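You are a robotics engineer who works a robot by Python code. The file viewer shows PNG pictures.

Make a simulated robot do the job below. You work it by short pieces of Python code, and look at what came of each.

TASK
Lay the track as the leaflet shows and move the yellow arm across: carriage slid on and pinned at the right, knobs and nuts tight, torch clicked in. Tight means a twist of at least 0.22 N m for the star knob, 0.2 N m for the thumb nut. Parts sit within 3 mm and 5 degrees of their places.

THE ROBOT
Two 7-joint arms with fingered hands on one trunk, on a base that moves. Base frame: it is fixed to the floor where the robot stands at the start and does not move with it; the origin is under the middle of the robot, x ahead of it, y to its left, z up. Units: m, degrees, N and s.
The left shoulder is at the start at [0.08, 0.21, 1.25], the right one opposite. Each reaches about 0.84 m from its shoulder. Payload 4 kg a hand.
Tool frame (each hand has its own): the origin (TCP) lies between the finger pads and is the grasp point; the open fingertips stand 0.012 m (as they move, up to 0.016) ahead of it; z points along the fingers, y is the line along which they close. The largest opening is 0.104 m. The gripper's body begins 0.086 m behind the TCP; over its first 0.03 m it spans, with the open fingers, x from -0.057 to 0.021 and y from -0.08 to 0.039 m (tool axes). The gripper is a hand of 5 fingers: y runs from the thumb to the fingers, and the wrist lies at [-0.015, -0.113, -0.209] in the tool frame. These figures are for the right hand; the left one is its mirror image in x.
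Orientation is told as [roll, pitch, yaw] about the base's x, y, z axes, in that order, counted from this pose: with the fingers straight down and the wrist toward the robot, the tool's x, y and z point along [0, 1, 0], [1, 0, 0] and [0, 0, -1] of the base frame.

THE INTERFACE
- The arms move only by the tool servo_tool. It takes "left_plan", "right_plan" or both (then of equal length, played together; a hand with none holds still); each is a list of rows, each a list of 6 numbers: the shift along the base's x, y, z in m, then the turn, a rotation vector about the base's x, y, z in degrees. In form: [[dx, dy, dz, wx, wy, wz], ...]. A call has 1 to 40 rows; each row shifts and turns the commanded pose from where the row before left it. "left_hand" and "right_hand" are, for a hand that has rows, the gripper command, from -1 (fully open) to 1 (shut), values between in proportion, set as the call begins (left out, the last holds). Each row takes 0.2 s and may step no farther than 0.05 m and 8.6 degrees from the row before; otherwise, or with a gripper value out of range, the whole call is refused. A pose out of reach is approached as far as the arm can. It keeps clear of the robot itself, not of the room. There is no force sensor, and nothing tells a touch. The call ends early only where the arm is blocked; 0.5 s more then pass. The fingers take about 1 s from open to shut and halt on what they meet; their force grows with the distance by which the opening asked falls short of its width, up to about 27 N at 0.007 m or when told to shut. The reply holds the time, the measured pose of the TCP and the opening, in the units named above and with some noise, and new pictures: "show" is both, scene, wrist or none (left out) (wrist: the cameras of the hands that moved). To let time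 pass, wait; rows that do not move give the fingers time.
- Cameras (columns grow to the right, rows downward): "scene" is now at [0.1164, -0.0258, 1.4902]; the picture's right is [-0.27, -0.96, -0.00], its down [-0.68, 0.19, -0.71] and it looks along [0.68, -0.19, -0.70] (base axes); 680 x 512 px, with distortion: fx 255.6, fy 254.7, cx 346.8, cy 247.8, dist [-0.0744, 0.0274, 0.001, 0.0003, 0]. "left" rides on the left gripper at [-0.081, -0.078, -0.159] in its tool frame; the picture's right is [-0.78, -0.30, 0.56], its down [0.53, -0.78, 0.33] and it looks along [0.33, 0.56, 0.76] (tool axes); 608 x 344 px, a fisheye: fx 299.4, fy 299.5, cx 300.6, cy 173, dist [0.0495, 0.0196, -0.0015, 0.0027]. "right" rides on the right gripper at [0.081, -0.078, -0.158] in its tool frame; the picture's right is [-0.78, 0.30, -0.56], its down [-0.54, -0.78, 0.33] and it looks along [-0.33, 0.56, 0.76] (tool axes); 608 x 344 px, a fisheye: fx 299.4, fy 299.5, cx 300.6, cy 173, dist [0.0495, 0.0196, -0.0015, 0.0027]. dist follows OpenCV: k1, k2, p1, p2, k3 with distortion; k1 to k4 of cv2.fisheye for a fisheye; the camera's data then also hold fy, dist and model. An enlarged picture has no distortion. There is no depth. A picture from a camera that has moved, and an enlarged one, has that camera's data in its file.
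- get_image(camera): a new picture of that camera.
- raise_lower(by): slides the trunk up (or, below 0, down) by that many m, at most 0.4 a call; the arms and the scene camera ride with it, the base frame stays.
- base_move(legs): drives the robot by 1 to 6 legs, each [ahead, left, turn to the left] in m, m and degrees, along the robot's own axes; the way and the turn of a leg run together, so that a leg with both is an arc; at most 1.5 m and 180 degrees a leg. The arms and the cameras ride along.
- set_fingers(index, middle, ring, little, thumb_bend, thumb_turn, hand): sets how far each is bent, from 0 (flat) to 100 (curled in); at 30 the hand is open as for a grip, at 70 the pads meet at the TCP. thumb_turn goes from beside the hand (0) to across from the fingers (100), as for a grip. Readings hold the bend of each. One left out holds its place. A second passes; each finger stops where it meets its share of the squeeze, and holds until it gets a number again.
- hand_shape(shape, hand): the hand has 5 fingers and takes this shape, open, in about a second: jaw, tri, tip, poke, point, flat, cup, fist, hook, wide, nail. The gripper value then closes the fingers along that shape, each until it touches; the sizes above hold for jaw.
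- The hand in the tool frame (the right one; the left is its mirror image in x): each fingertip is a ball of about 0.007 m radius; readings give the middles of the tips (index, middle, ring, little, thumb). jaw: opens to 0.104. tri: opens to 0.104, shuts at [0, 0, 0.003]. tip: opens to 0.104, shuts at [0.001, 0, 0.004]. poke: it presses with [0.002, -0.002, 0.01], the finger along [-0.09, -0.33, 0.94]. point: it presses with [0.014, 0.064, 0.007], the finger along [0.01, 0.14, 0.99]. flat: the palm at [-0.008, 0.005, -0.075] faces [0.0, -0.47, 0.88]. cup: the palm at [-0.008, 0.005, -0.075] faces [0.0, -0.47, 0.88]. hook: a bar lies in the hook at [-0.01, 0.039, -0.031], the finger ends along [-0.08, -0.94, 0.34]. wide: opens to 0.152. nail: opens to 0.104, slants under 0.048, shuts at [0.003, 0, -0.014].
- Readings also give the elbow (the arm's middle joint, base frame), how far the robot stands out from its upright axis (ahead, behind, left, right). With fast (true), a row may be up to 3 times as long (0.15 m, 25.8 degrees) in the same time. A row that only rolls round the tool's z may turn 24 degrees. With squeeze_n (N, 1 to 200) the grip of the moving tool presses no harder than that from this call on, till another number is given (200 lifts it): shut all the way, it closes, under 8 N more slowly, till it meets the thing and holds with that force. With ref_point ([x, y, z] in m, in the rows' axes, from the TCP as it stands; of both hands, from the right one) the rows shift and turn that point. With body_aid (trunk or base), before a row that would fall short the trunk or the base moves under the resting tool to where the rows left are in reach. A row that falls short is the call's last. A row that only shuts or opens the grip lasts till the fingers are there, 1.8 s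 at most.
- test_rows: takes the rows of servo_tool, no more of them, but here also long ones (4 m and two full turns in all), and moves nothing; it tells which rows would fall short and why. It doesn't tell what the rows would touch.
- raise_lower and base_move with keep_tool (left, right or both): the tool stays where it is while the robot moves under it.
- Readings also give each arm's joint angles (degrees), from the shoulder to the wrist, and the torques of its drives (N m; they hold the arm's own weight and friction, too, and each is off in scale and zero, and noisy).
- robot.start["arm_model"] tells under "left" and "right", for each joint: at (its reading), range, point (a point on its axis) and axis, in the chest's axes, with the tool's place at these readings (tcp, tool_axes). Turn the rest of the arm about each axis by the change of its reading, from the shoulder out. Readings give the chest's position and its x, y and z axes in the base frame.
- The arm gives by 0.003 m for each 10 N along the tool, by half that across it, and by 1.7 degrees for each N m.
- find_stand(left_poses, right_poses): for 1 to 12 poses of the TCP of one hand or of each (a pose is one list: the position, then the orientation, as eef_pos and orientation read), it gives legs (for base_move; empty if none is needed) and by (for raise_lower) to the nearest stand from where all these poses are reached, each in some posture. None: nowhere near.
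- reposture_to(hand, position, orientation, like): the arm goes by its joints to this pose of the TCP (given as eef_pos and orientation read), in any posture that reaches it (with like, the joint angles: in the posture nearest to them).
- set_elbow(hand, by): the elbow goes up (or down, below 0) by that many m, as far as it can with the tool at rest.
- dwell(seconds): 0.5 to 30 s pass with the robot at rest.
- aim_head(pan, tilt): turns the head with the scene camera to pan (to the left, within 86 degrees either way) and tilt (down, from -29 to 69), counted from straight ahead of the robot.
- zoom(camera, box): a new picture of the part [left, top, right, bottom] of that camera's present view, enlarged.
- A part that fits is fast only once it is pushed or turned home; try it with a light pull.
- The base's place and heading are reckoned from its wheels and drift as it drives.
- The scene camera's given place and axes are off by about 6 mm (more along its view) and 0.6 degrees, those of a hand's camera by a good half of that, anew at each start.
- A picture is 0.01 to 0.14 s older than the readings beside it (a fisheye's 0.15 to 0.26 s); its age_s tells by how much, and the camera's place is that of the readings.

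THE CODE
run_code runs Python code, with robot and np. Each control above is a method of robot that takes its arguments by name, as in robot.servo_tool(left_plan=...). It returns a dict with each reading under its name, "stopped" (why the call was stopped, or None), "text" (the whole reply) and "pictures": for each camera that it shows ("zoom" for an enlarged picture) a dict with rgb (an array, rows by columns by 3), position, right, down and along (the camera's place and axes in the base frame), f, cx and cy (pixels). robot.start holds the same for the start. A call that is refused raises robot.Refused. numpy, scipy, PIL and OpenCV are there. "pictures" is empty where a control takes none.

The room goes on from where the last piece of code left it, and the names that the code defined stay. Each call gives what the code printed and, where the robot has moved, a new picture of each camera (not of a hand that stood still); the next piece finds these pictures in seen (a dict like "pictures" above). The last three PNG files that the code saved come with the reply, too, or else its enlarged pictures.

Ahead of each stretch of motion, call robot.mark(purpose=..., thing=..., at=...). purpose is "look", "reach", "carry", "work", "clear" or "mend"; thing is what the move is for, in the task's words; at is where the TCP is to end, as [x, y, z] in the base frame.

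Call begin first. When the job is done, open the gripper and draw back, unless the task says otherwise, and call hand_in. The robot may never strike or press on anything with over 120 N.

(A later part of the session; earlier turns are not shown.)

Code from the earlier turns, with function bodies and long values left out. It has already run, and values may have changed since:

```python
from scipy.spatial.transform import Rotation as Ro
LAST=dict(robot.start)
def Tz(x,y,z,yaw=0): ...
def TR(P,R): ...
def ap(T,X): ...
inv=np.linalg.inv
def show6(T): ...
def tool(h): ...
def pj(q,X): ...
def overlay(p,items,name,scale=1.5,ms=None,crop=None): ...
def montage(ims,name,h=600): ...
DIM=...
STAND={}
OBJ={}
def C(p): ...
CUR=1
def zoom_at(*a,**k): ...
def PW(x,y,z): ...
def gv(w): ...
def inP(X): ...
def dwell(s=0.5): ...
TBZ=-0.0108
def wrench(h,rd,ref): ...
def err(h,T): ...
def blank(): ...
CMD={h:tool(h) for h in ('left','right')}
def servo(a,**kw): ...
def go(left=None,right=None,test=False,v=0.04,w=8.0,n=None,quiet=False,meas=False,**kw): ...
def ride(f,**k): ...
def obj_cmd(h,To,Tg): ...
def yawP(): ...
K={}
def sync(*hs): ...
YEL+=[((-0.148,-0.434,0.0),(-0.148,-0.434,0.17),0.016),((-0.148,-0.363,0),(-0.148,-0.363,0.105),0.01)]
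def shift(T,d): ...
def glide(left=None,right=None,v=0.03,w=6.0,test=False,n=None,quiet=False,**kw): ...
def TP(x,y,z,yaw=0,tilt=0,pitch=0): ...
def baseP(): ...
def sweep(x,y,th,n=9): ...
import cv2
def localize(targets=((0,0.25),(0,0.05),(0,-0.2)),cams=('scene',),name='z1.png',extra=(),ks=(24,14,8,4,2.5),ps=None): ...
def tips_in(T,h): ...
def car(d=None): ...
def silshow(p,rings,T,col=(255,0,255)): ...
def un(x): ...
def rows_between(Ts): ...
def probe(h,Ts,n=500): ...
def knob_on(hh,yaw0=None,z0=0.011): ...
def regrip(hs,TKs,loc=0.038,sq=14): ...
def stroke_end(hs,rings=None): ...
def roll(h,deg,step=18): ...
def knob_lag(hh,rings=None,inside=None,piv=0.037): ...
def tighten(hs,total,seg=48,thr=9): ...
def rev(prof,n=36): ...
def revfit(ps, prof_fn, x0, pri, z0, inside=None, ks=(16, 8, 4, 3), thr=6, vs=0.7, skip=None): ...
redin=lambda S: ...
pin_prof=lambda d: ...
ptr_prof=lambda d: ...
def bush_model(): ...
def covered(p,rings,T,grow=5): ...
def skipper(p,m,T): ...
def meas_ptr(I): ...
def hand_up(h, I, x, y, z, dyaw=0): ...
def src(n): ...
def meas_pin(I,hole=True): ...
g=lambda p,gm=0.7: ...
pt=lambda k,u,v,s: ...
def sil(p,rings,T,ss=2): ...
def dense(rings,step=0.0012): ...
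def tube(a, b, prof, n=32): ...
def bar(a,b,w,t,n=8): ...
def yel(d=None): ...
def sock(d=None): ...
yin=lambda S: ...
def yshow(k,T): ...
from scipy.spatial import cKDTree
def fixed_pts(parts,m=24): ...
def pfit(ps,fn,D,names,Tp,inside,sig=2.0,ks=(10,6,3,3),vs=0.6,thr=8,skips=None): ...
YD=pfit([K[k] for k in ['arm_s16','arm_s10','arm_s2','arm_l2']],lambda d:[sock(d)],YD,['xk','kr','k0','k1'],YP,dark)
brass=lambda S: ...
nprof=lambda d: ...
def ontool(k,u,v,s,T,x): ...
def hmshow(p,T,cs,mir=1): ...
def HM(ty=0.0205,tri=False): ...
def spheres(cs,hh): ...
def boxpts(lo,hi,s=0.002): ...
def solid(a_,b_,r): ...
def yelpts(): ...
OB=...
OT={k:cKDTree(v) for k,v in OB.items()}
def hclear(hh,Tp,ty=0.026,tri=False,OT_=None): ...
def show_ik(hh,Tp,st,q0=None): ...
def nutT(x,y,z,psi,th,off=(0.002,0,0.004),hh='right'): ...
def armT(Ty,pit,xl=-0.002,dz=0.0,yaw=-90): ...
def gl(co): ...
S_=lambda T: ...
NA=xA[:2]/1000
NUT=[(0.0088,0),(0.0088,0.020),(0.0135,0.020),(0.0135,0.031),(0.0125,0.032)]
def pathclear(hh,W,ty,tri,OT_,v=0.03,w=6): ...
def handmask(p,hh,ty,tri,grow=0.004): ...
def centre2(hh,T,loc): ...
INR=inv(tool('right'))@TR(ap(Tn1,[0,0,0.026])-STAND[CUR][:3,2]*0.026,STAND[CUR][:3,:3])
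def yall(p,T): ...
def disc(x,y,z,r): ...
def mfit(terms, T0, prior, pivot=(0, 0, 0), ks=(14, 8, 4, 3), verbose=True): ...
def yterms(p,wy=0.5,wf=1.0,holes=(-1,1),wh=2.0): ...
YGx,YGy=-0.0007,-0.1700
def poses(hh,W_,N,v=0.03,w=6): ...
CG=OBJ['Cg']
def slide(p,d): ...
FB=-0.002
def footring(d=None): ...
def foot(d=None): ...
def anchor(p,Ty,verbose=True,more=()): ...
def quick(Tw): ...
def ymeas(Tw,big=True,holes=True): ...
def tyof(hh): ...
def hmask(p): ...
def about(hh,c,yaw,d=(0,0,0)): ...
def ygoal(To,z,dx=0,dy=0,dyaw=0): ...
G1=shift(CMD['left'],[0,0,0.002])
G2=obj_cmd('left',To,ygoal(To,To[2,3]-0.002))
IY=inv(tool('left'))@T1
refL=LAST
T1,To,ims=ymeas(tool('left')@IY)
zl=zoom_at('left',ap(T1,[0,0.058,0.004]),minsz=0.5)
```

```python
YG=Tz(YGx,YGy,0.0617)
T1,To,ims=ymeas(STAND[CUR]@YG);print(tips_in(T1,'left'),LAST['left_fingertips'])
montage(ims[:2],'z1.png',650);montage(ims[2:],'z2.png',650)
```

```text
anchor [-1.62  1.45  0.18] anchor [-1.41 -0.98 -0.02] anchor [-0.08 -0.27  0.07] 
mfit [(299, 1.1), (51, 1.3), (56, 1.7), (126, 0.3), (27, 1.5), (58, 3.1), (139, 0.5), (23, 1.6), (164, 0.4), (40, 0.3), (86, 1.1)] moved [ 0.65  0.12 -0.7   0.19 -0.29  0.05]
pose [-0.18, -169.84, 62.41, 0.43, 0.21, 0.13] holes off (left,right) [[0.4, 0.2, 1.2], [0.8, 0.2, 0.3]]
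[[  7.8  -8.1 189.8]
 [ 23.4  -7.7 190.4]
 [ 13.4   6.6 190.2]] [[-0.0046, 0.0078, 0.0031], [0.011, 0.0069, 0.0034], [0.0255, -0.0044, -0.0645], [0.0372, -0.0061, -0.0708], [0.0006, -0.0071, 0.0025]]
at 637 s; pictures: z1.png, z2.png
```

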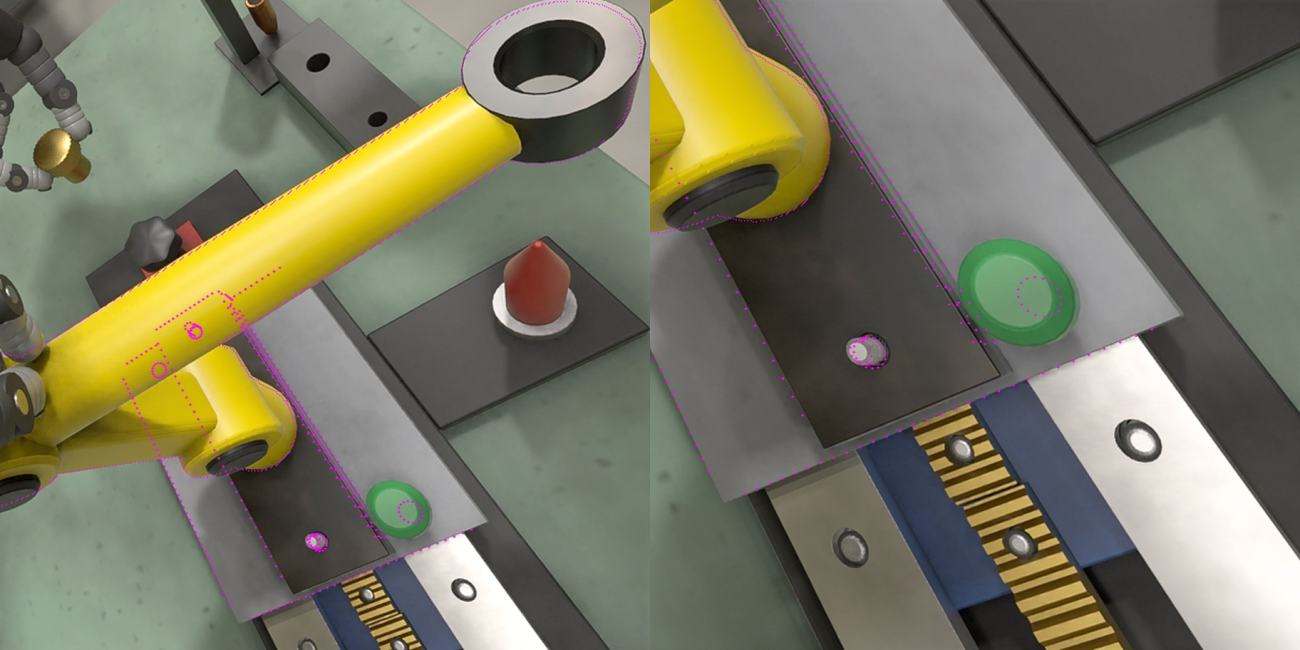

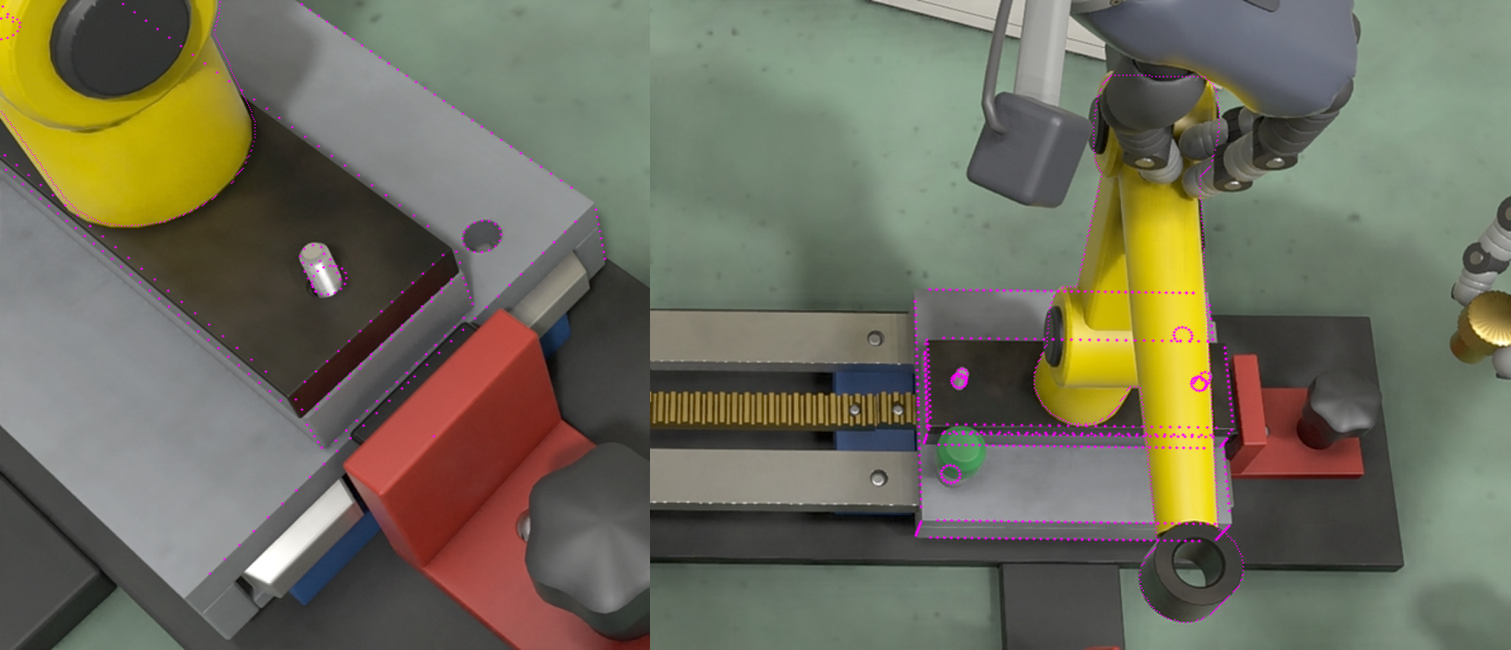

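```python
YG=Tz(-0.0006,-0.1700,0.0620);OBJ['Yg']=YG
K['sock_l19']=zoom_at('left',ap(STAND[CUR]@YG,[YD['xk'],0,0.165]),minsz=1.0);K['sock_s19']=zoom_at('scene',ap(STAND[CUR]@YG,[YD['xk'],0,0.165]))
K['torch_l19']=zoom_at('left',np.array([PW(-0.15,-0.435,0.17),PW(-0.15,-0.435,0),PW(-0.10,-0.435,0)]))
Tn=tool('right')@INR
pa=zoom_at('right',ap(Tn,[0,0,0.02]),minsz=1.2);pb=zoom_at('left',ap(Tn,[0,0,0.016]));pc=zoom_at('scene',ap(Tn,[0,0,0.016]))
def nterm(p,w=1.0,grow=0.001):
    hm=np.maximum(*[handmask(p,hh,tyof(hh),LAST[hh+'_fingertips'][1][2]>-0.02,grow) for hh in('left','right')]);return (p,rev(NUT),brass,hm,w,6)
Ta=mfit([nterm(pa)],Tn,(1.5,1.5,1,4,4,0.01),(0,0,0.026),ks=(16,8,4,3));print(show6(inv(STAND[CUR])@Ta))
Tb=mfit([nterm(pb)],Ta,(4,4,2,4,4,0.01),(0,0,0.026),ks=(16,8,4,3));print(show6(inv(STAND[CUR])@Tb))
Tc=mfit([nterm(pc)],Ta,(4,4,2,4,4,0.01),(0,0,0.026),ks=(16,8,4,3));print(show6(inv(STAND[CUR])@Tc),show6(inv(STAND[CUR])@Tn))
def ncrop(p,T,rings=None,s=0.8):
    R_=rings or rev(NUT);im=silshow(dict(p,rgb=g(p)),R_,T);U=pj(C(p),ap(T,np.concatenate(R_)));c_=(U.min(0)+U.max(0))/2;w_=max((U.max(0)-U.min(0)).max()*s,40)
    return cv2.getRectSubPix(im,(int(2*w_),int(2*w_)),(float(round(c_[0])),float(round(c_[1]))))
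montage([ncrop(pa,Ta),ncrop(pb,Tb),ncrop(pc,Tc)],'z1.png',550);montage([g(K['sock_l19'],0.6),g(K['torch_l19'],0.6)],'z2.png',650)
```

```text
mfit [(43, 0.5)] moved [-0.73 -0.44  1.42  0.13 -0.55 -0.  ]
[1.51, -342.66, 110.88, 0.13, -0.55, -0.0]
mfit [(81, 0.1)] moved [ 0.47  3.08  0.8  -0.55  0.87 -0.  ]
[1.58, -339.83, 111.7, -0.42, 0.31, -0.0]
mfit [(40, 0.0)] moved [ 1.75  0.58 -0.17 -0.37 -0.    0.  ]
[3.27, -342.25, 110.74, -0.24, -0.56, -0.0] [1.99, -342.28, 109.46, 0.0, 0.0, 0.0]
at 637 s; pictures: z1.png, z2.png
```

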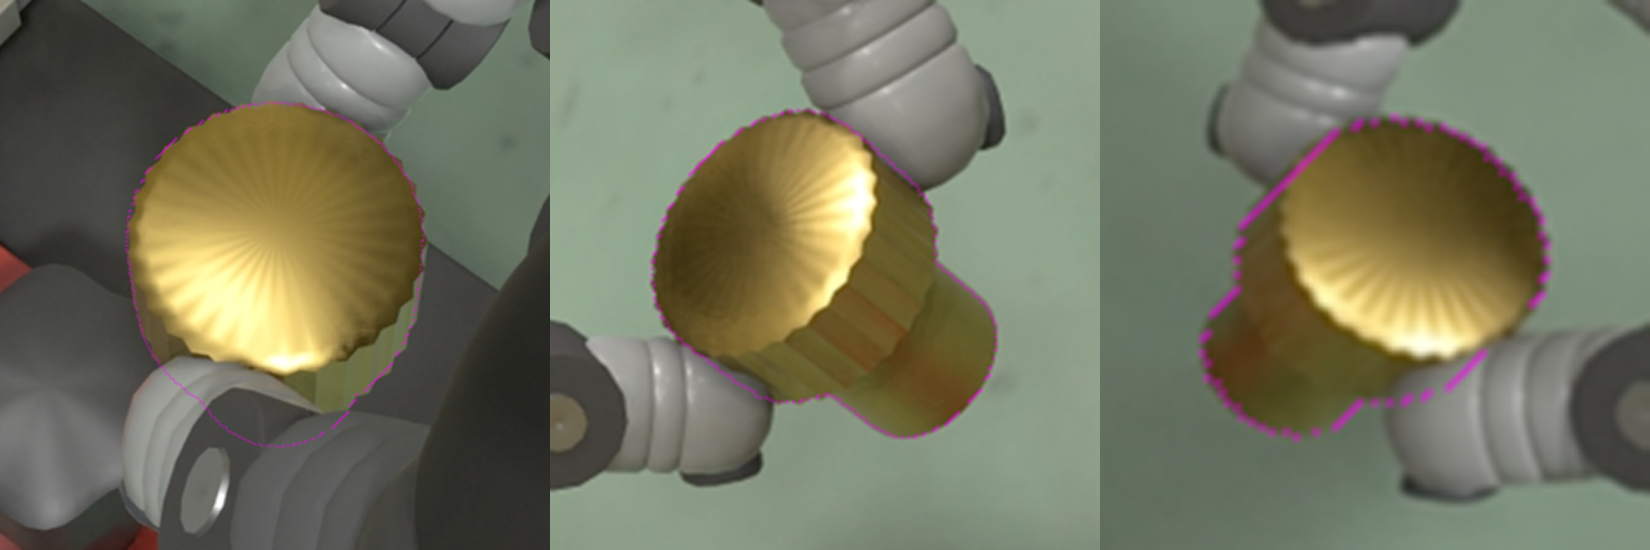

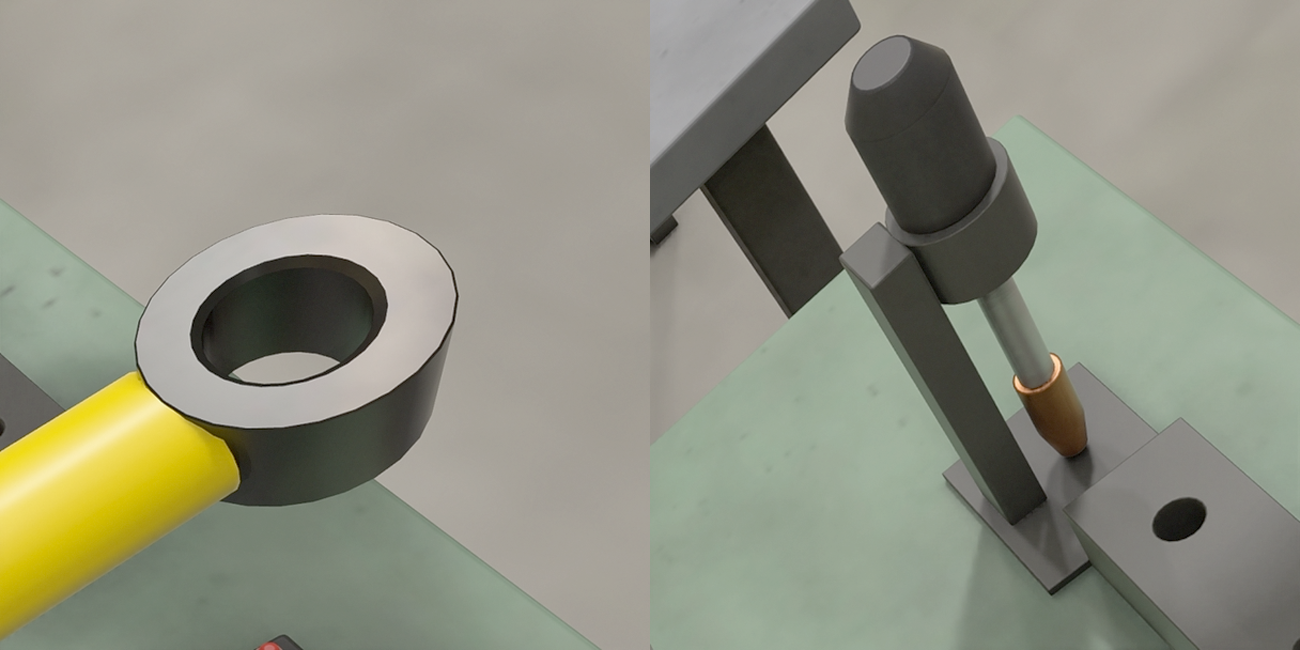

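```python
INR=inv(tool('right'))@Ta
OB['yel']=ap(YG,yelpts());OT['yel']=cKDTree(OB['yel'])
YEL[0]=((-0.14,-0.17,0.222),(0.07,-0.17,0.23),0.02);YEL[1]=((0.045,-0.17,0.23),(0,-0.17,0.12),0.025)
SXY={'right':ap(CG,[-DIM['Sx'],0,0])[:2],'left':ap(CG,[DIM['Sx'],0,0])[:2]};print(SXY)
def nT(hh,xy,z,psi,th=35): return nutT(xy[0],xy[1],z,psi,th,off=(0,0,0.003),hh=hh)
for hh,s_ in(('right',1),('left',-1)):
    for z_ in (0.096,0.102,0.122):
        print(hh,z_,' '.join('%d:%.0f%s/%s'%(s_*p_,c_[0],c_[1],c_[2]) for p_ in (-56,-52,-48,-30,0,30,45,50,55,60) for c_ in [hclear(hh,nT(hh,SXY[hh],z_,s_*p_),0.0245)]))
probe('right',[S_(nT('right',SXY['right'],0.122,45))]+[S_(nT('right',SXY['right'],0.10,p_)) for p_ in (52,20,-20,-50,0,52)])
probe('left',[shift(CMD['left'],[0,0,0.03]),S_(nT('left',(-0.05,0.15),0.22,-40,20)),S_(nT('left',NA,0.05,0)),S_(nT('left',NA,0.015,0)),S_(nT('left',NA,0.12,0)),S_(nT('left',SXY['left'],0.125,45))]+[S_(nT('left',SXY['left'],0.10,p_)) for p_ in (50,20,-20,-52,0,50)],700)
blank()
```

```text
{'right': array([-0.0008, -0.2281]), 'left': array([-0.0006, -0.1121])}
right 0.096 -56:-6wrist/yel -52:5wrist/yel -48:12ttip/yel -30:17ttip/yel 0:17ttip/yel 30:16mid/yel 45:8mid/yel 50:6mid/yel 55:4mid/yel 60:2mid/yel
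right 0.102 -56:-4wrist/yel -52:6wrist/yel -48:10ttip/yel -30:17ttip/yel 0:23ttip/yel 30:15tip/yel 45:7mid/yel 50:5mid/yel 55:2mid/yel 60:-0mid/yel
right 0.122 -56:3wrist/yel -52:5ttip/yel -48:6ttip/yel -30:13ttip/yel 0:24tip/yel 30:11tip/yel 45:6tip/yel 50:4tip/yel 55:3tip/yel 60:0mid/yel
left 0.096 56:-6wrist/yel 52:5wrist/yel 48:12ttip/yel 30:10ttip/pin 0:6ttip/pin -30:8ttip/pin -45:8mid/yel -50:6mid/yel -55:3mid/yel -60:2mid/yel
left 0.102 56:-4wrist/yel 52:6wrist/yel 48:10ttip/yel 30:15ttip/pin 0:12ttip/pin -30:14ttip/pin -45:7mid/yel -50:5mid/yel -55:2mid/yel -60:-0mid/yel
left 0.122 56:3wrist/yel 52:5ttip/yel 48:6ttip/yel 30:13ttip/yel 0:24tip/yel -30:11tip/yel -45:6tip/yel -50:4tip/yel -55:2tip/yel -60:0mid/yel
right right hand would fall short: row 1, 2, 3, 7 (row 1: joint 1 at its end (1 is at the shoulder); short by 0.016 m and 4.0 degrees; another posture of the arm reaches the last pose; with body_aid the robot looks for a place from which the rows are in reach)
right 
left left hand would fall short: row 6, 7, 8, 9, 10, 11, 12 (row 6: the arm would meet the robot's body; short by 0.094 m and 8.0 degrees; another posture of the arm reaches the last pose; with body_aid the robot looks for a place from which the rows are in reach)
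left
at 637 s; pictures: scene, z0.png
```

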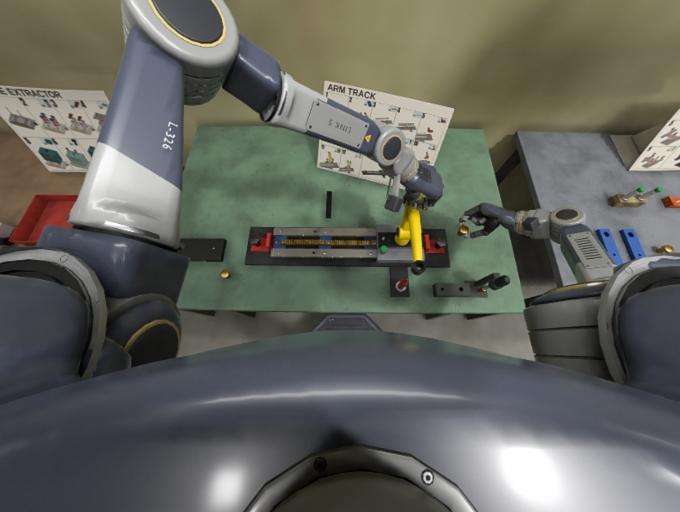

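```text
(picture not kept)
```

```python
import re
def emu(st,T):
    bx,by,th=baseP();cz=LAST['chest position'][2]
    return STAND[CUR]@Tz(bx,by,cz,th)@inv(Tz(st[0],st[1],st[3],st[2]))@T
def pr2(hh,Ts):
    t=robot.test_rows(**{hh+'_plan':rows_between([CMD[hh]]+Ts)})['text'].split('fingertips')[0]
    if 'every row' in t: return 'ok'
    return re.sub(r'; (another|with body|the last).*','',t.split('short:')[1].split('\n')[0])[:110]
for st in [(-0.40,-0.17,0,1.46),(-0.36,-0.17,0,1.46),(-0.33,-0.17,0,1.46),(-0.36,-0.10,0,1.46),(-0.36,-0.17,0,1.40),(-0.40,-0.17,-15,1.46),(-0.38,-0.22,10,1.46)]:
    R_=pr2('right',[emu(st,nT('right',SXY['right'],z_,p_)) for z_,p_ in ((0.122,30),(0.10,48),(0.10,20),(0.10,-20),(0.10,-48),(0.1,0),(0.1,48))])
    L_=pr2('left',[shift(CMD['left'],[0,0,0.03]),S_(nT('left',(-0.05,0.15),0.22,-40,20)),S_(nT('left',NA,0.05,0)),S_(nT('left',NA,0.12,0))]+[emu(st,nT('left',SXY['left'],z_,p_)) for z_,p_ in ((0.122,20),(0.10,48),(0.10,20),(0.10,-20),(0.10,-48),(0.1,0),(0.1,48))])
    print(st,'\n   R',R_,'\n   L',L_)
blank()
```

```text
(-0.4, -0.17, 0, 1.46) 
   R  row 1, 2, 3, 7 (row 1: the arm would meet the other arm; short by 0.031 m and 1.0 degrees 
   L ok
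(-0.36, -0.17, 0, 1.46) 
   R  row 2, 5, 7 (row 2: the arm would meet the other arm; short by 0.011 m and 9.0 degrees 
   L ok
(-0.33, -0.17, 0, 1.46) 
   R ok 
   L ok
(-0.36, -0.1, 0, 1.46) 
   R  row 5 (row 5: the arm would meet the robot's body; short by 0.0 m and 6.0 degrees 
   L  row 6, 7, 11 (row 6: the arm would meet the robot's body; short by 0.011 m and 14.0 degrees
(-0.36, -0.17, 0, 1.4) 
   R  row 2, 3, 7 (row 2: the arm would meet the other arm; short by 0.017 m and 14.0 degrees 
   L  row 6, 7, 11 (row 6: the arm would meet the robot's body; short by 0.013 m and 16.0 degrees
(-0.4, -0.17, -15, 1.46) 
   R  row 1, 2, 3, 4, 5, 6, 7 (row 1: the arm would meet the other arm; short by 0.15 m and 9.0 degrees 
   L ok
(-0.38, -0.22, 10, 1.46) 
   R ok 
   L ok
at 637 s; pictures: scene, z0.png
```

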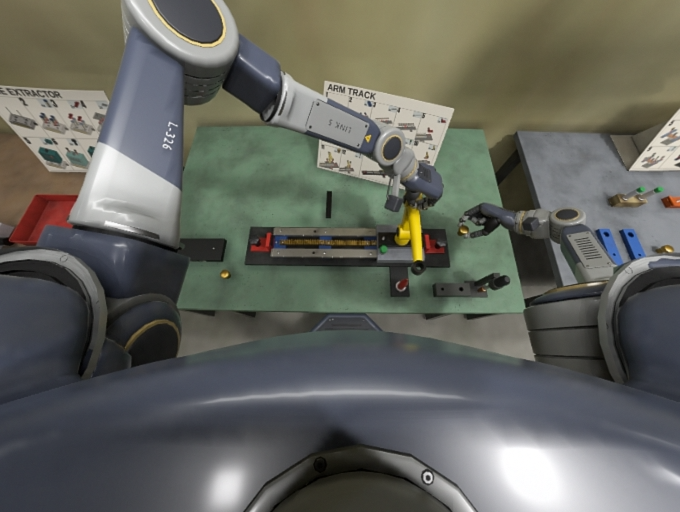

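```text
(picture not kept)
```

```python
sync('left')
G=shift(CMD['left'],[-0.005,0.035,0.035])
robot.mark(purpose='clear',thing='yellow arm',at=G[:3,3].tolist())
go(left=[shift(CMD['left'],[0,0.003,0.018]),G],v=0.02)
r=ride(robot.hand_shape,shape='tip',hand='left');sync('left')
WL=[S_(nT('left',(-0.04,0.08),0.25,-55,12)),S_(nT('left',(-0.095,0.33),0.12,-5,30)),S_(nT('left',NA,TBZ+0.026+0.026,10))]
print(pathclear('left',WL,0.05,False,OT))
robot.mark(purpose='reach',thing='thumb nut',at=WL[-1][:3,3].tolist())
if glide(left=WL,v=0.035,w=7,left_hand=gv(0.042)):
    dwell();Tn=STAND[CUR]@Tz(NA[0],NA[1],TBZ);pn=zoom_at('left',ap(Tn,[0,0,0.025]),minsz=1.2)
    TnA=mfit([nterm(pn,grow=0.002)],Tn,(3,3,0.3,0.1,0.1,0.01),(0,0,0.026),ks=(30,15,6,3));print(show6(inv(STAND[CUR])@TnA),tips_in(TnA,'left')[[0,2]])
    montage([ncrop(pn,TnA,s=1.2)],'z1.png',500)
```

```text
left t 637.8 err [-0.22, -1.57, -4.2, 0.0, 0.0, 0.2] w 0.0011 q [-2.5, 103.6, -130.8, 84.3, -38.6, 16.7, 135.7] elbow [-0.034, 0.213, 0.681]
stopped None base [0.3192, -0.3919, -18.9] chest z 1.4586
(np.float64(30.6), 'tip', 'yel')
left 21 rows t 645.3 err [0.73, 0.97, -0.69, 0.16, 0.23, -0.2] w 0.0422 q [106.3, 57.0, -138.3, 58.9, -14.5, 36.7, 99.0] elbow [-0.412, 0.454, 0.45]
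mfit [(46, 0.8)] moved [-1.64 -1.38 -0.    0.    0.   -0.  ]
[-110.41, 396.86, -10.8, 0.0, 0.0, -0.0] [[ 29.7   5.5  51.2]
 [-26.6  -2.3  52.3]]
at 646 s; pictures: scene, left, z1.png
```

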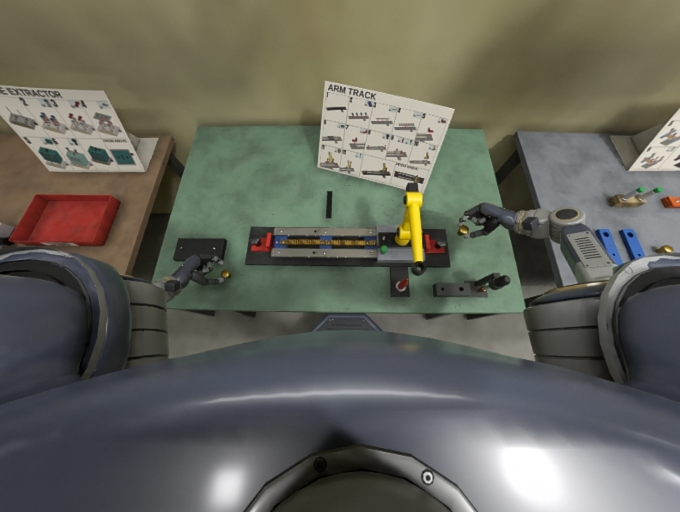

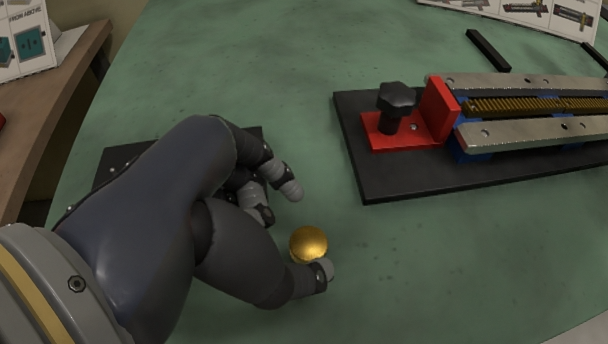

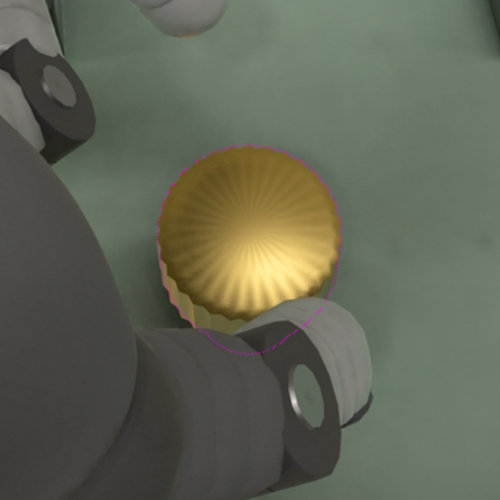

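```python
GL=centre2('left',TnA,[0,0,0.0260])
robot.mark(purpose='reach',thing='thumb nut',at=GL[:3,3].tolist())
if glide(left=GL,v=0.008):
    dwell();pn=zoom_at('left',ap(TnA,[0,0,0.025]),minsz=1.2);pz=zoom_at('scene',ap(TnA,[0,0,0.025]))
    TnA=mfit([nterm(pn,grow=0.002)],TnA,(3,3,0.3,0.1,0.1,0.01),(0,0,0.026),ks=(15,6,3));t_=tips_in(TnA,'left')[[0,2]];print(t_,t_.mean(0))
    montage([ncrop(pn,TnA,s=1.2),ncrop(pz,TnA,s=1.5)],'z1.png',500)
```

```text
left 7 rows t 647.7 err [0.61, 1.04, -0.33, 0.16, 0.23, -0.2] w 0.0422 q [105.1, 52.5, -137.3, 52.2, -14.5, 39.0, 96.3] elbow [-0.402, 0.443, 0.43]
mfit [(78, 0.8)] moved [0.1  0.75 0.15 0.01 0.   0.  ]
[[ 27.6   3.1  25.4]
 [-28.6  -4.7  26.5]] [-0.5  -0.8  25.95]
at 648 s; pictures: scene, left, z1.png
```

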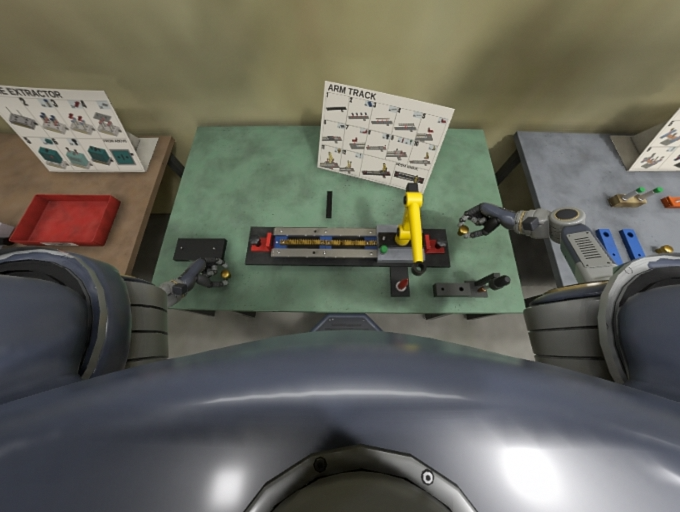

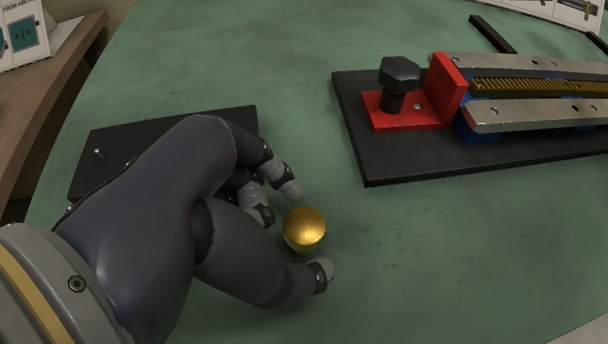

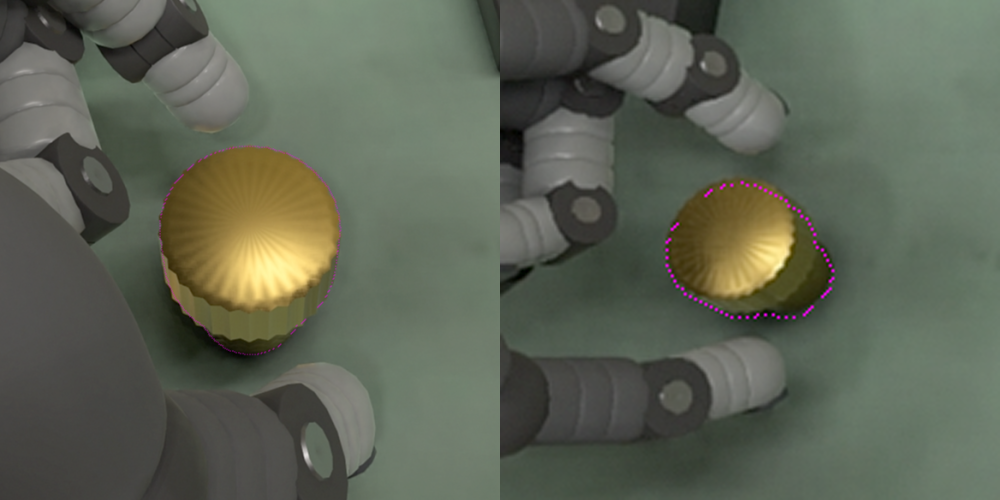

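```python
r=servo({'left_plan':[[0.]*6]},left_hand=1,squeeze_n=14)
pn=zoom_at('left',ap(TnA,[0,0,0.025]),minsz=1.2)
TnA=mfit([nterm(pn,grow=0.002)],TnA,(2,2,0.3,1,1,0.01),(0,0,0.026),ks=(15,6,3));t_=tips_in(TnA,'left')[[0,2]];print(LAST['left_width'],t_,t_.mean(0))
INL=inv(tool('left'))@TR(ap(TnA,[0,0,0.026])-STAND[CUR][:3,2]*0.026,STAND[CUR][:3,:3])
for st in [(-0.40,-0.17,0,1.46),(-0.36,-0.17,0,1.46),(-0.33,-0.17,0,1.46),(-0.38,-0.22,10,1.46),(-0.38,-0.20,5,1.46),(-0.36,-0.20,5,1.46),(-0.37,-0.24,15,1.46)]:
    R_=pr2('right',[emu(st,nT('right',SXY['right'],z_,p_)) for z_,p_ in ((0.122,30),(0.10,50),(0.10,20),(0.10,-20),(0.10,-50),(0.1,0),(0.1,50))])
    L_=pr2('left',[S_(nT('left',(-0.08,0.33),0.13,10))]+[emu(st,nT('left',SXY['left'],z_,p_)) for z_,p_ in ((0.122,20),(0.10,50),(0.10,20),(0.10,-20),(0.10,-50),(0.1,0),(0.1,50))])
    print(st,'\n   R',R_,'\n   L',L_)
# where does the body begin, at the height of the socket and above it?
for z_ in (0.15,0.22,0.28,0.34,0.40):
    print(z_,pr2('right',[TP(-0.1,-0.1,z_+0.0,150)]+[TP(-0.1-0.02*i,0,z_,170) for i in range(13)])[:130])
montage([ncrop(pn,TnA,s=1.2)],'z1.png',400)
```

```text
mfit [(43, 0.8)] moved [ 1.97  0.32  0.16 -0.5   0.04  0.  ]
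0.0238 [[ 18.    2.4  25. ]
 [-18.2  -2.3  26.2]] [-0.1   0.05 25.6 ]
(-0.4, -0.17, 0, 1.46) 
   R  row 2, 3 (row 2: joint 1 at its end (1 is at the shoulder); short by 0.018 m and 16.0 degrees 
   L ok
(-0.36, -0.17, 0, 1.46) 
   R  row 5, 7 (row 5: the arm would meet the robot's body; short by 0.0 m and 12.0 degrees 
   L  row 2, 3, 4, 5, 8 (row 2: joint 1, 3 at its end (1 is at the shoulder); short by 0.171 m and 6.0 degrees
(-0.33, -0.17, 0, 1.46) 
   R ok 
   L  row 2, 3, 4, 5, 7, 8 (row 2: joint 1, 3 at its end (1 is at the shoulder); short by 0.204 m and 8.0 degrees
(-0.38, -0.22, 10, 1.46) 
   R  row 5 (row 5: the arm would meet the robot's body; short by 0.0 m and 12.0 degrees 
   L ok
(-0.38, -0.2, 5, 1.46) 
   R  row 7 (row 7: joint 1 at its end (1 is at the shoulder); short by 0.0 m and 5.0 degrees 
   L ok
(-0.36, -0.2, 5, 1.46) 
   R ok 
   L  row 2, 3, 4, 8 (row 2: joint 1, 3 at its end (1 is at the shoulder); short by 0.126 m and 3.0 degrees
(-0.37, -0.24, 15, 1.46) 
   R ok 
   L ok
0.15  row 1, 2, 3, 4, 5, 6, 7, 8, 9 (row 1: joint 1 at its end (1 is at the shoulder); short by 0.143 m and 72.0 de
0.22  row 1, 2, 3, 4, 5, 6, 7, 8, 9, 10, 11, 12, 13 (row 1: joint 1 at its end (1 is at the shoulder); short by 0.1
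0.28  row 1, 2, 3, 4, 5, 6, 7, 8, 9, 10, 11, 12, 13, 14 (row 1: joint 1 at its end (1 is at the shoulder); short by
0.34  row 1, 2, 3, 4, 5, 6, 7, 8, 9, 10, 11, 12, 13, 14 (row 1: joint 1 at its end (1 is at the shoulder); short by
0.4  row 1, 2, 3, 4, 5, 6, 7, 8, 9, 10, 11, 12, 13, 14 (row 1: joint 1 at its end (1 is at the shoulder); short by
at 650 s; pictures: scene, left, z1.png
```

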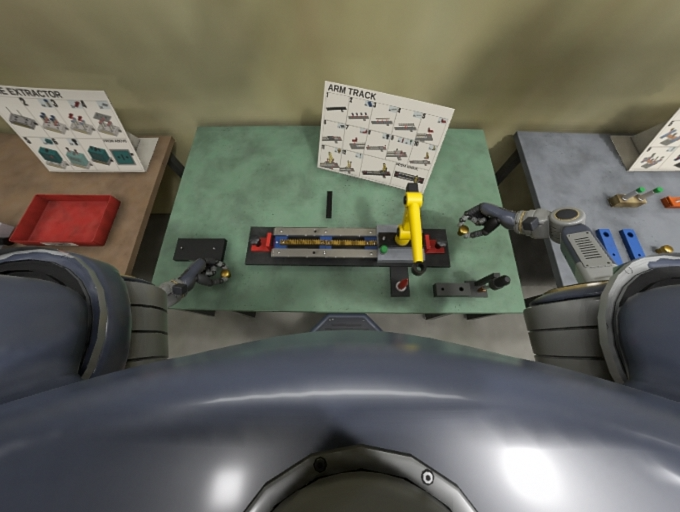

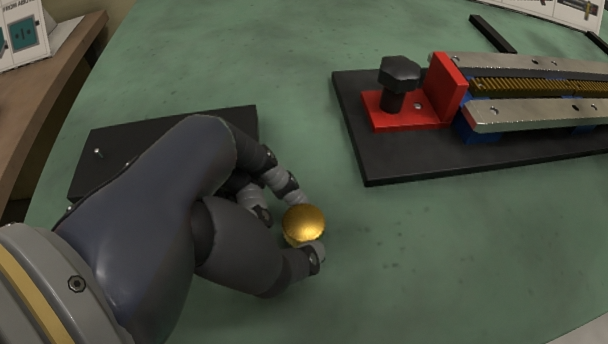

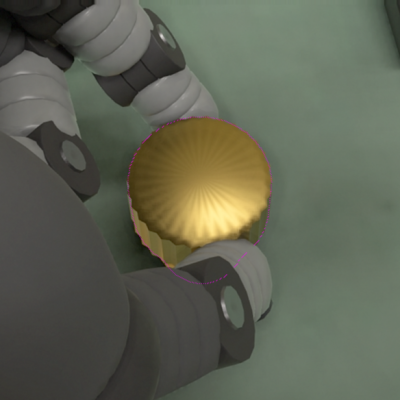

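```python
def cyc(s_,a_=48,b_=-48): return [(0.122,s_*25)]+[(0.10,s_*p_) for p_ in (a_,0,b_,0,a_,0,b_,0,a_,0,b_,0,a_)]
for st in [(x_,y_,t_,1.46) for x_ in(-0.36,-0.39) for y_ in(-0.20,-0.25) for t_ in(10,20)]+[(-0.37,-0.24,15,1.46),(-0.40,-0.28,25,1.46)]:
    R_=pr2('right',[emu(st,nT('right',SXY['right'],z_,p_)) for z_,p_ in cyc(1)])
    L_=pr2('left',[S_(nT('left',(-0.08,0.33),0.13,10))]+[emu(st,nT('left',SXY['left'],z_,p_)) for z_,p_ in cyc(1)])
    print(st,'R',R_[:70],'| L',L_[:70])
blank()
```

```text
(-0.36, -0.2, 10, 1.46) R  row 4, 6, 8, 10, 12, 14 (row 4: the arm would meet the robot's body;  | L  row 2, 3, 4 (row 2: joint 1, 3 at its end (1 is at the shoulder); sho
(-0.36, -0.2, 20, 1.46) R ok | L  row 2 (row 2: joint 1, 3 at its end (1 is at the shoulder); short by 
(-0.36, -0.25, 10, 1.46) R ok | L ok
(-0.36, -0.25, 20, 1.46) R  row 4, 6, 8, 10, 12, 14 (row 4: the arm would meet the robot's body;  | L ok
(-0.39, -0.2, 10, 1.46) R  row 4, 8, 12 (row 4: the arm would meet the robot's body; short by 0. | L ok
(-0.39, -0.2, 20, 1.46) R  row 4 (row 4: the arm would meet the robot's body; short by 0.001 m a | L ok
(-0.39, -0.25, 10, 1.46) R ok | L ok
(-0.39, -0.25, 20, 1.46) R  row 4, 6, 8, 10, 12, 14 (row 4: the arm would meet the robot's body;  | L ok
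(-0.37, -0.24, 15, 1.46) R  row 4, 8, 12 (row 4: the arm would meet the robot's body; short by 0. | L ok
(-0.4, -0.28, 25, 1.46) R ok | L ok
at 650 s; pictures: scene, z0.png
```

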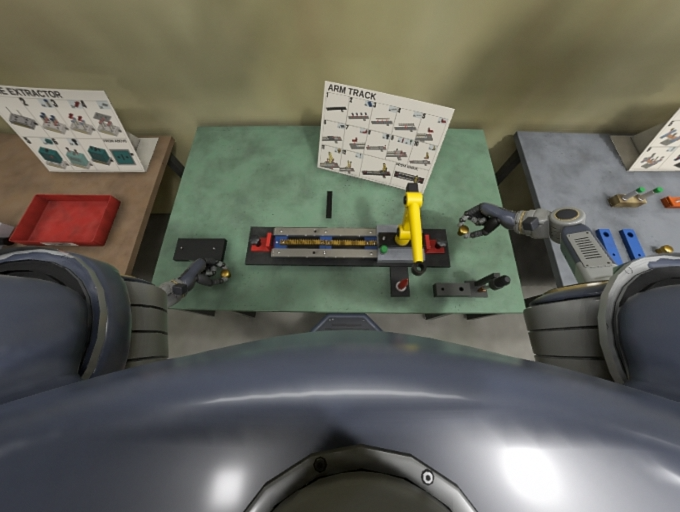

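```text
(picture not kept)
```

```python
WL=[shift(CMD['left'],[0,0,0.03]),S_(nT('left',(-0.06,0.33),0.135,5))]
robot.mark(purpose='carry',thing='thumb nut',at=WL[-1][:3,3].tolist())
glide(left=WL,v=0.03)
def drive3(st,purpose,thing,hh,**kw):
    global CUR
    bx,by,bh=LAST['robot x, y, heading'];x,y,th=st
    P=PW(x,y,0);hd=yawP()+th;t=np.radians(hd-bh);D=Ro.from_euler('z',-bh,degrees=True).apply([P[0]-bx,P[1]-by,0])
    k=1 if abs(t)<1e-4 else (t/2)/np.sin(t/2);v=k*Ro.from_euler('z',-t/2).apply(D);legs=[[float(v[0]),float(v[1]),float(hd-bh)]]
    at=ap(Tz(P[0],P[1],0,hd)@inv(Tz(bx,by,0,bh)),LAST[hh+'_eef_pos'])
    robot.mark(purpose=purpose,thing=thing,at=[float(a_) for a_ in at])
    r=ride(robot.base_move,legs=legs,**kw);CUR+=1;STAND[CUR]=STAND[CUR-1].copy();return r
sweep(-0.375,-0.255,10)
r=drive3((-0.375,-0.255,10),'carry','thumb nut','left',keep_tool='right');sync('left','right')
print(baseP(),[inP(LAST[hh+'_eef_pos']).round(3) for hh in('left','right')],LAST['right_joint angles'],LAST['left_joint angles'],inP(LAST['right_elbow']))
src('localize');blank()
```

```text
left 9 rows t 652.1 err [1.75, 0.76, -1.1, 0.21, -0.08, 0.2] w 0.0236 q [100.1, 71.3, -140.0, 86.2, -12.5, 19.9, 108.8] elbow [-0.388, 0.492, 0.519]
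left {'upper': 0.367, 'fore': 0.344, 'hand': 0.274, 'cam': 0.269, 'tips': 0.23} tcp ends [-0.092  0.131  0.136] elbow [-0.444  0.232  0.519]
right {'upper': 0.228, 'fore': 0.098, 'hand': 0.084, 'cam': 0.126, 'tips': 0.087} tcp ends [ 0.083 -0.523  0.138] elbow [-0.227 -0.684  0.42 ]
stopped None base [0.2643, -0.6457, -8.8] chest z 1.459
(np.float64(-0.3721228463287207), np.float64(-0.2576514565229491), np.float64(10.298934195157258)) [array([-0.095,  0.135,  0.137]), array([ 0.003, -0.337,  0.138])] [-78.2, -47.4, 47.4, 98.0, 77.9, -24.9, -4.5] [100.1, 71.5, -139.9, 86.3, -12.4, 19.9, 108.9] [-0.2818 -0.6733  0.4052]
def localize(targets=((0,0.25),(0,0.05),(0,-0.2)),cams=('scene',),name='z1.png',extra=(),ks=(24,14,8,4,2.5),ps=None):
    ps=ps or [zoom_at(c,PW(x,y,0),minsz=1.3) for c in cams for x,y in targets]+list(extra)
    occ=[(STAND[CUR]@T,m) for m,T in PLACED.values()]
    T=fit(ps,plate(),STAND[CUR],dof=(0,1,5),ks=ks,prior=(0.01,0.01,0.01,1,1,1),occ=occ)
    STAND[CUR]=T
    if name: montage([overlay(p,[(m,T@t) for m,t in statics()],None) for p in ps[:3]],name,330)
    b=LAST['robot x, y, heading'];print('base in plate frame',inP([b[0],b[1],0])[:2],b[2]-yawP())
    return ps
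at 659 s; pictures: scene, right, left, z0.png
```

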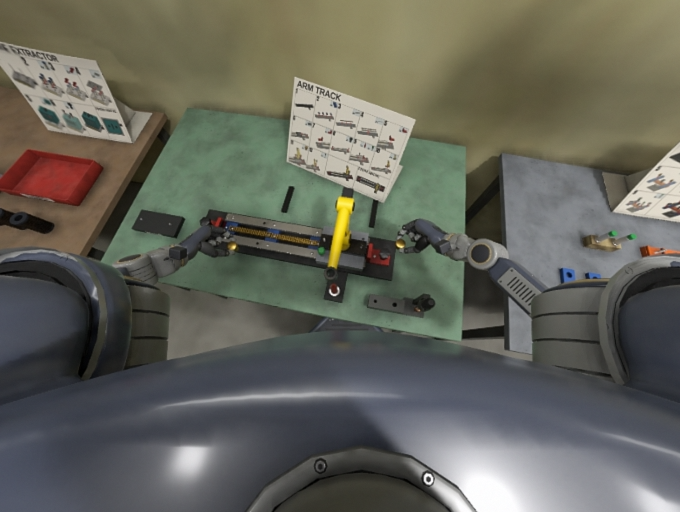

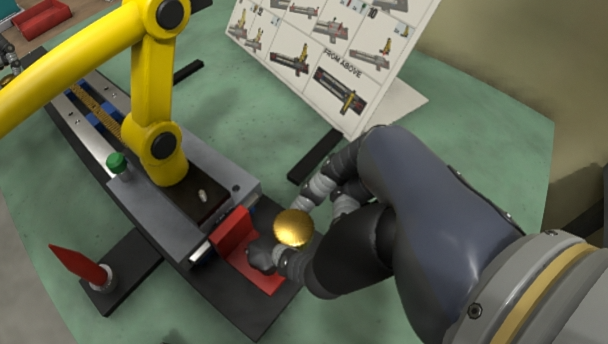

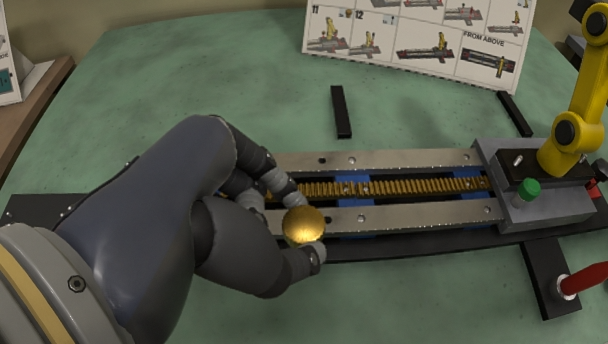

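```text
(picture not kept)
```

```python
ps=localize(targets=((0,0.05),(-0.05,-0.17),(0,-0.3)),cams=('scene',))
Tw=STAND[CUR]@YG
pR=zoom_at('right',ap(Tw,[[-0.05,-0.08,-0.03],[0.05,-0.08,-0.03],[0,0.0,0.04]]));pL=zoom_at('left',ap(Tw,[[-0.05,0.08,-0.03],[0.05,0.08,-0.03],[0,0.0,0.04]]));pS=zoom_at('scene',ap(Tw,[[0,-0.08,0],[0,0.08,0]]))
for p_ in (pR,pL,pS): anchor(p_,Tw)
K['torch_s20']=zoom_at('scene',np.array([PW(-0.15,-0.435,0.17),PW(-0.15,-0.435,0),PW(-0.10,-0.435,0)]));K['sock_s20']=zoom_at('scene',ap(Tw,[YD['xk'],0,0.165]))
print()
print(pr2('right',[S_(nT('right',SXY['right'],z_,p_)) for z_,p_ in cyc(1)]),pr2('left',[S_(nT('left',SXY['left'],z_,p_)) for z_,p_ in cyc(1)]))
montage([overlay(dict(p_,rgb=g(p_)),[(car(),STAND[CUR]@CG),(foot(),Tw)],None) for p_ in (pL,pS,pR)],'z2.png',520)
```

```text
fit [('scene', 272, 0.17), ('scene', 254, 0.14), ('scene', 157, 0.18)] sd [0.02, 0.06, 0.01] moved [-1.0, 0.22, 0.0, 0.0, 0.0, 0.17]
base in plate frame [-0.3719 -0.2568] 10.13129976752013
anchor [-0.18  1.92  0.01] anchor [-0.76 -0.81  0.15] anchor [-0.1   0.44  0.2 ] 
ok ok
at 659 s; pictures: scene, z1.png, z2.png
```

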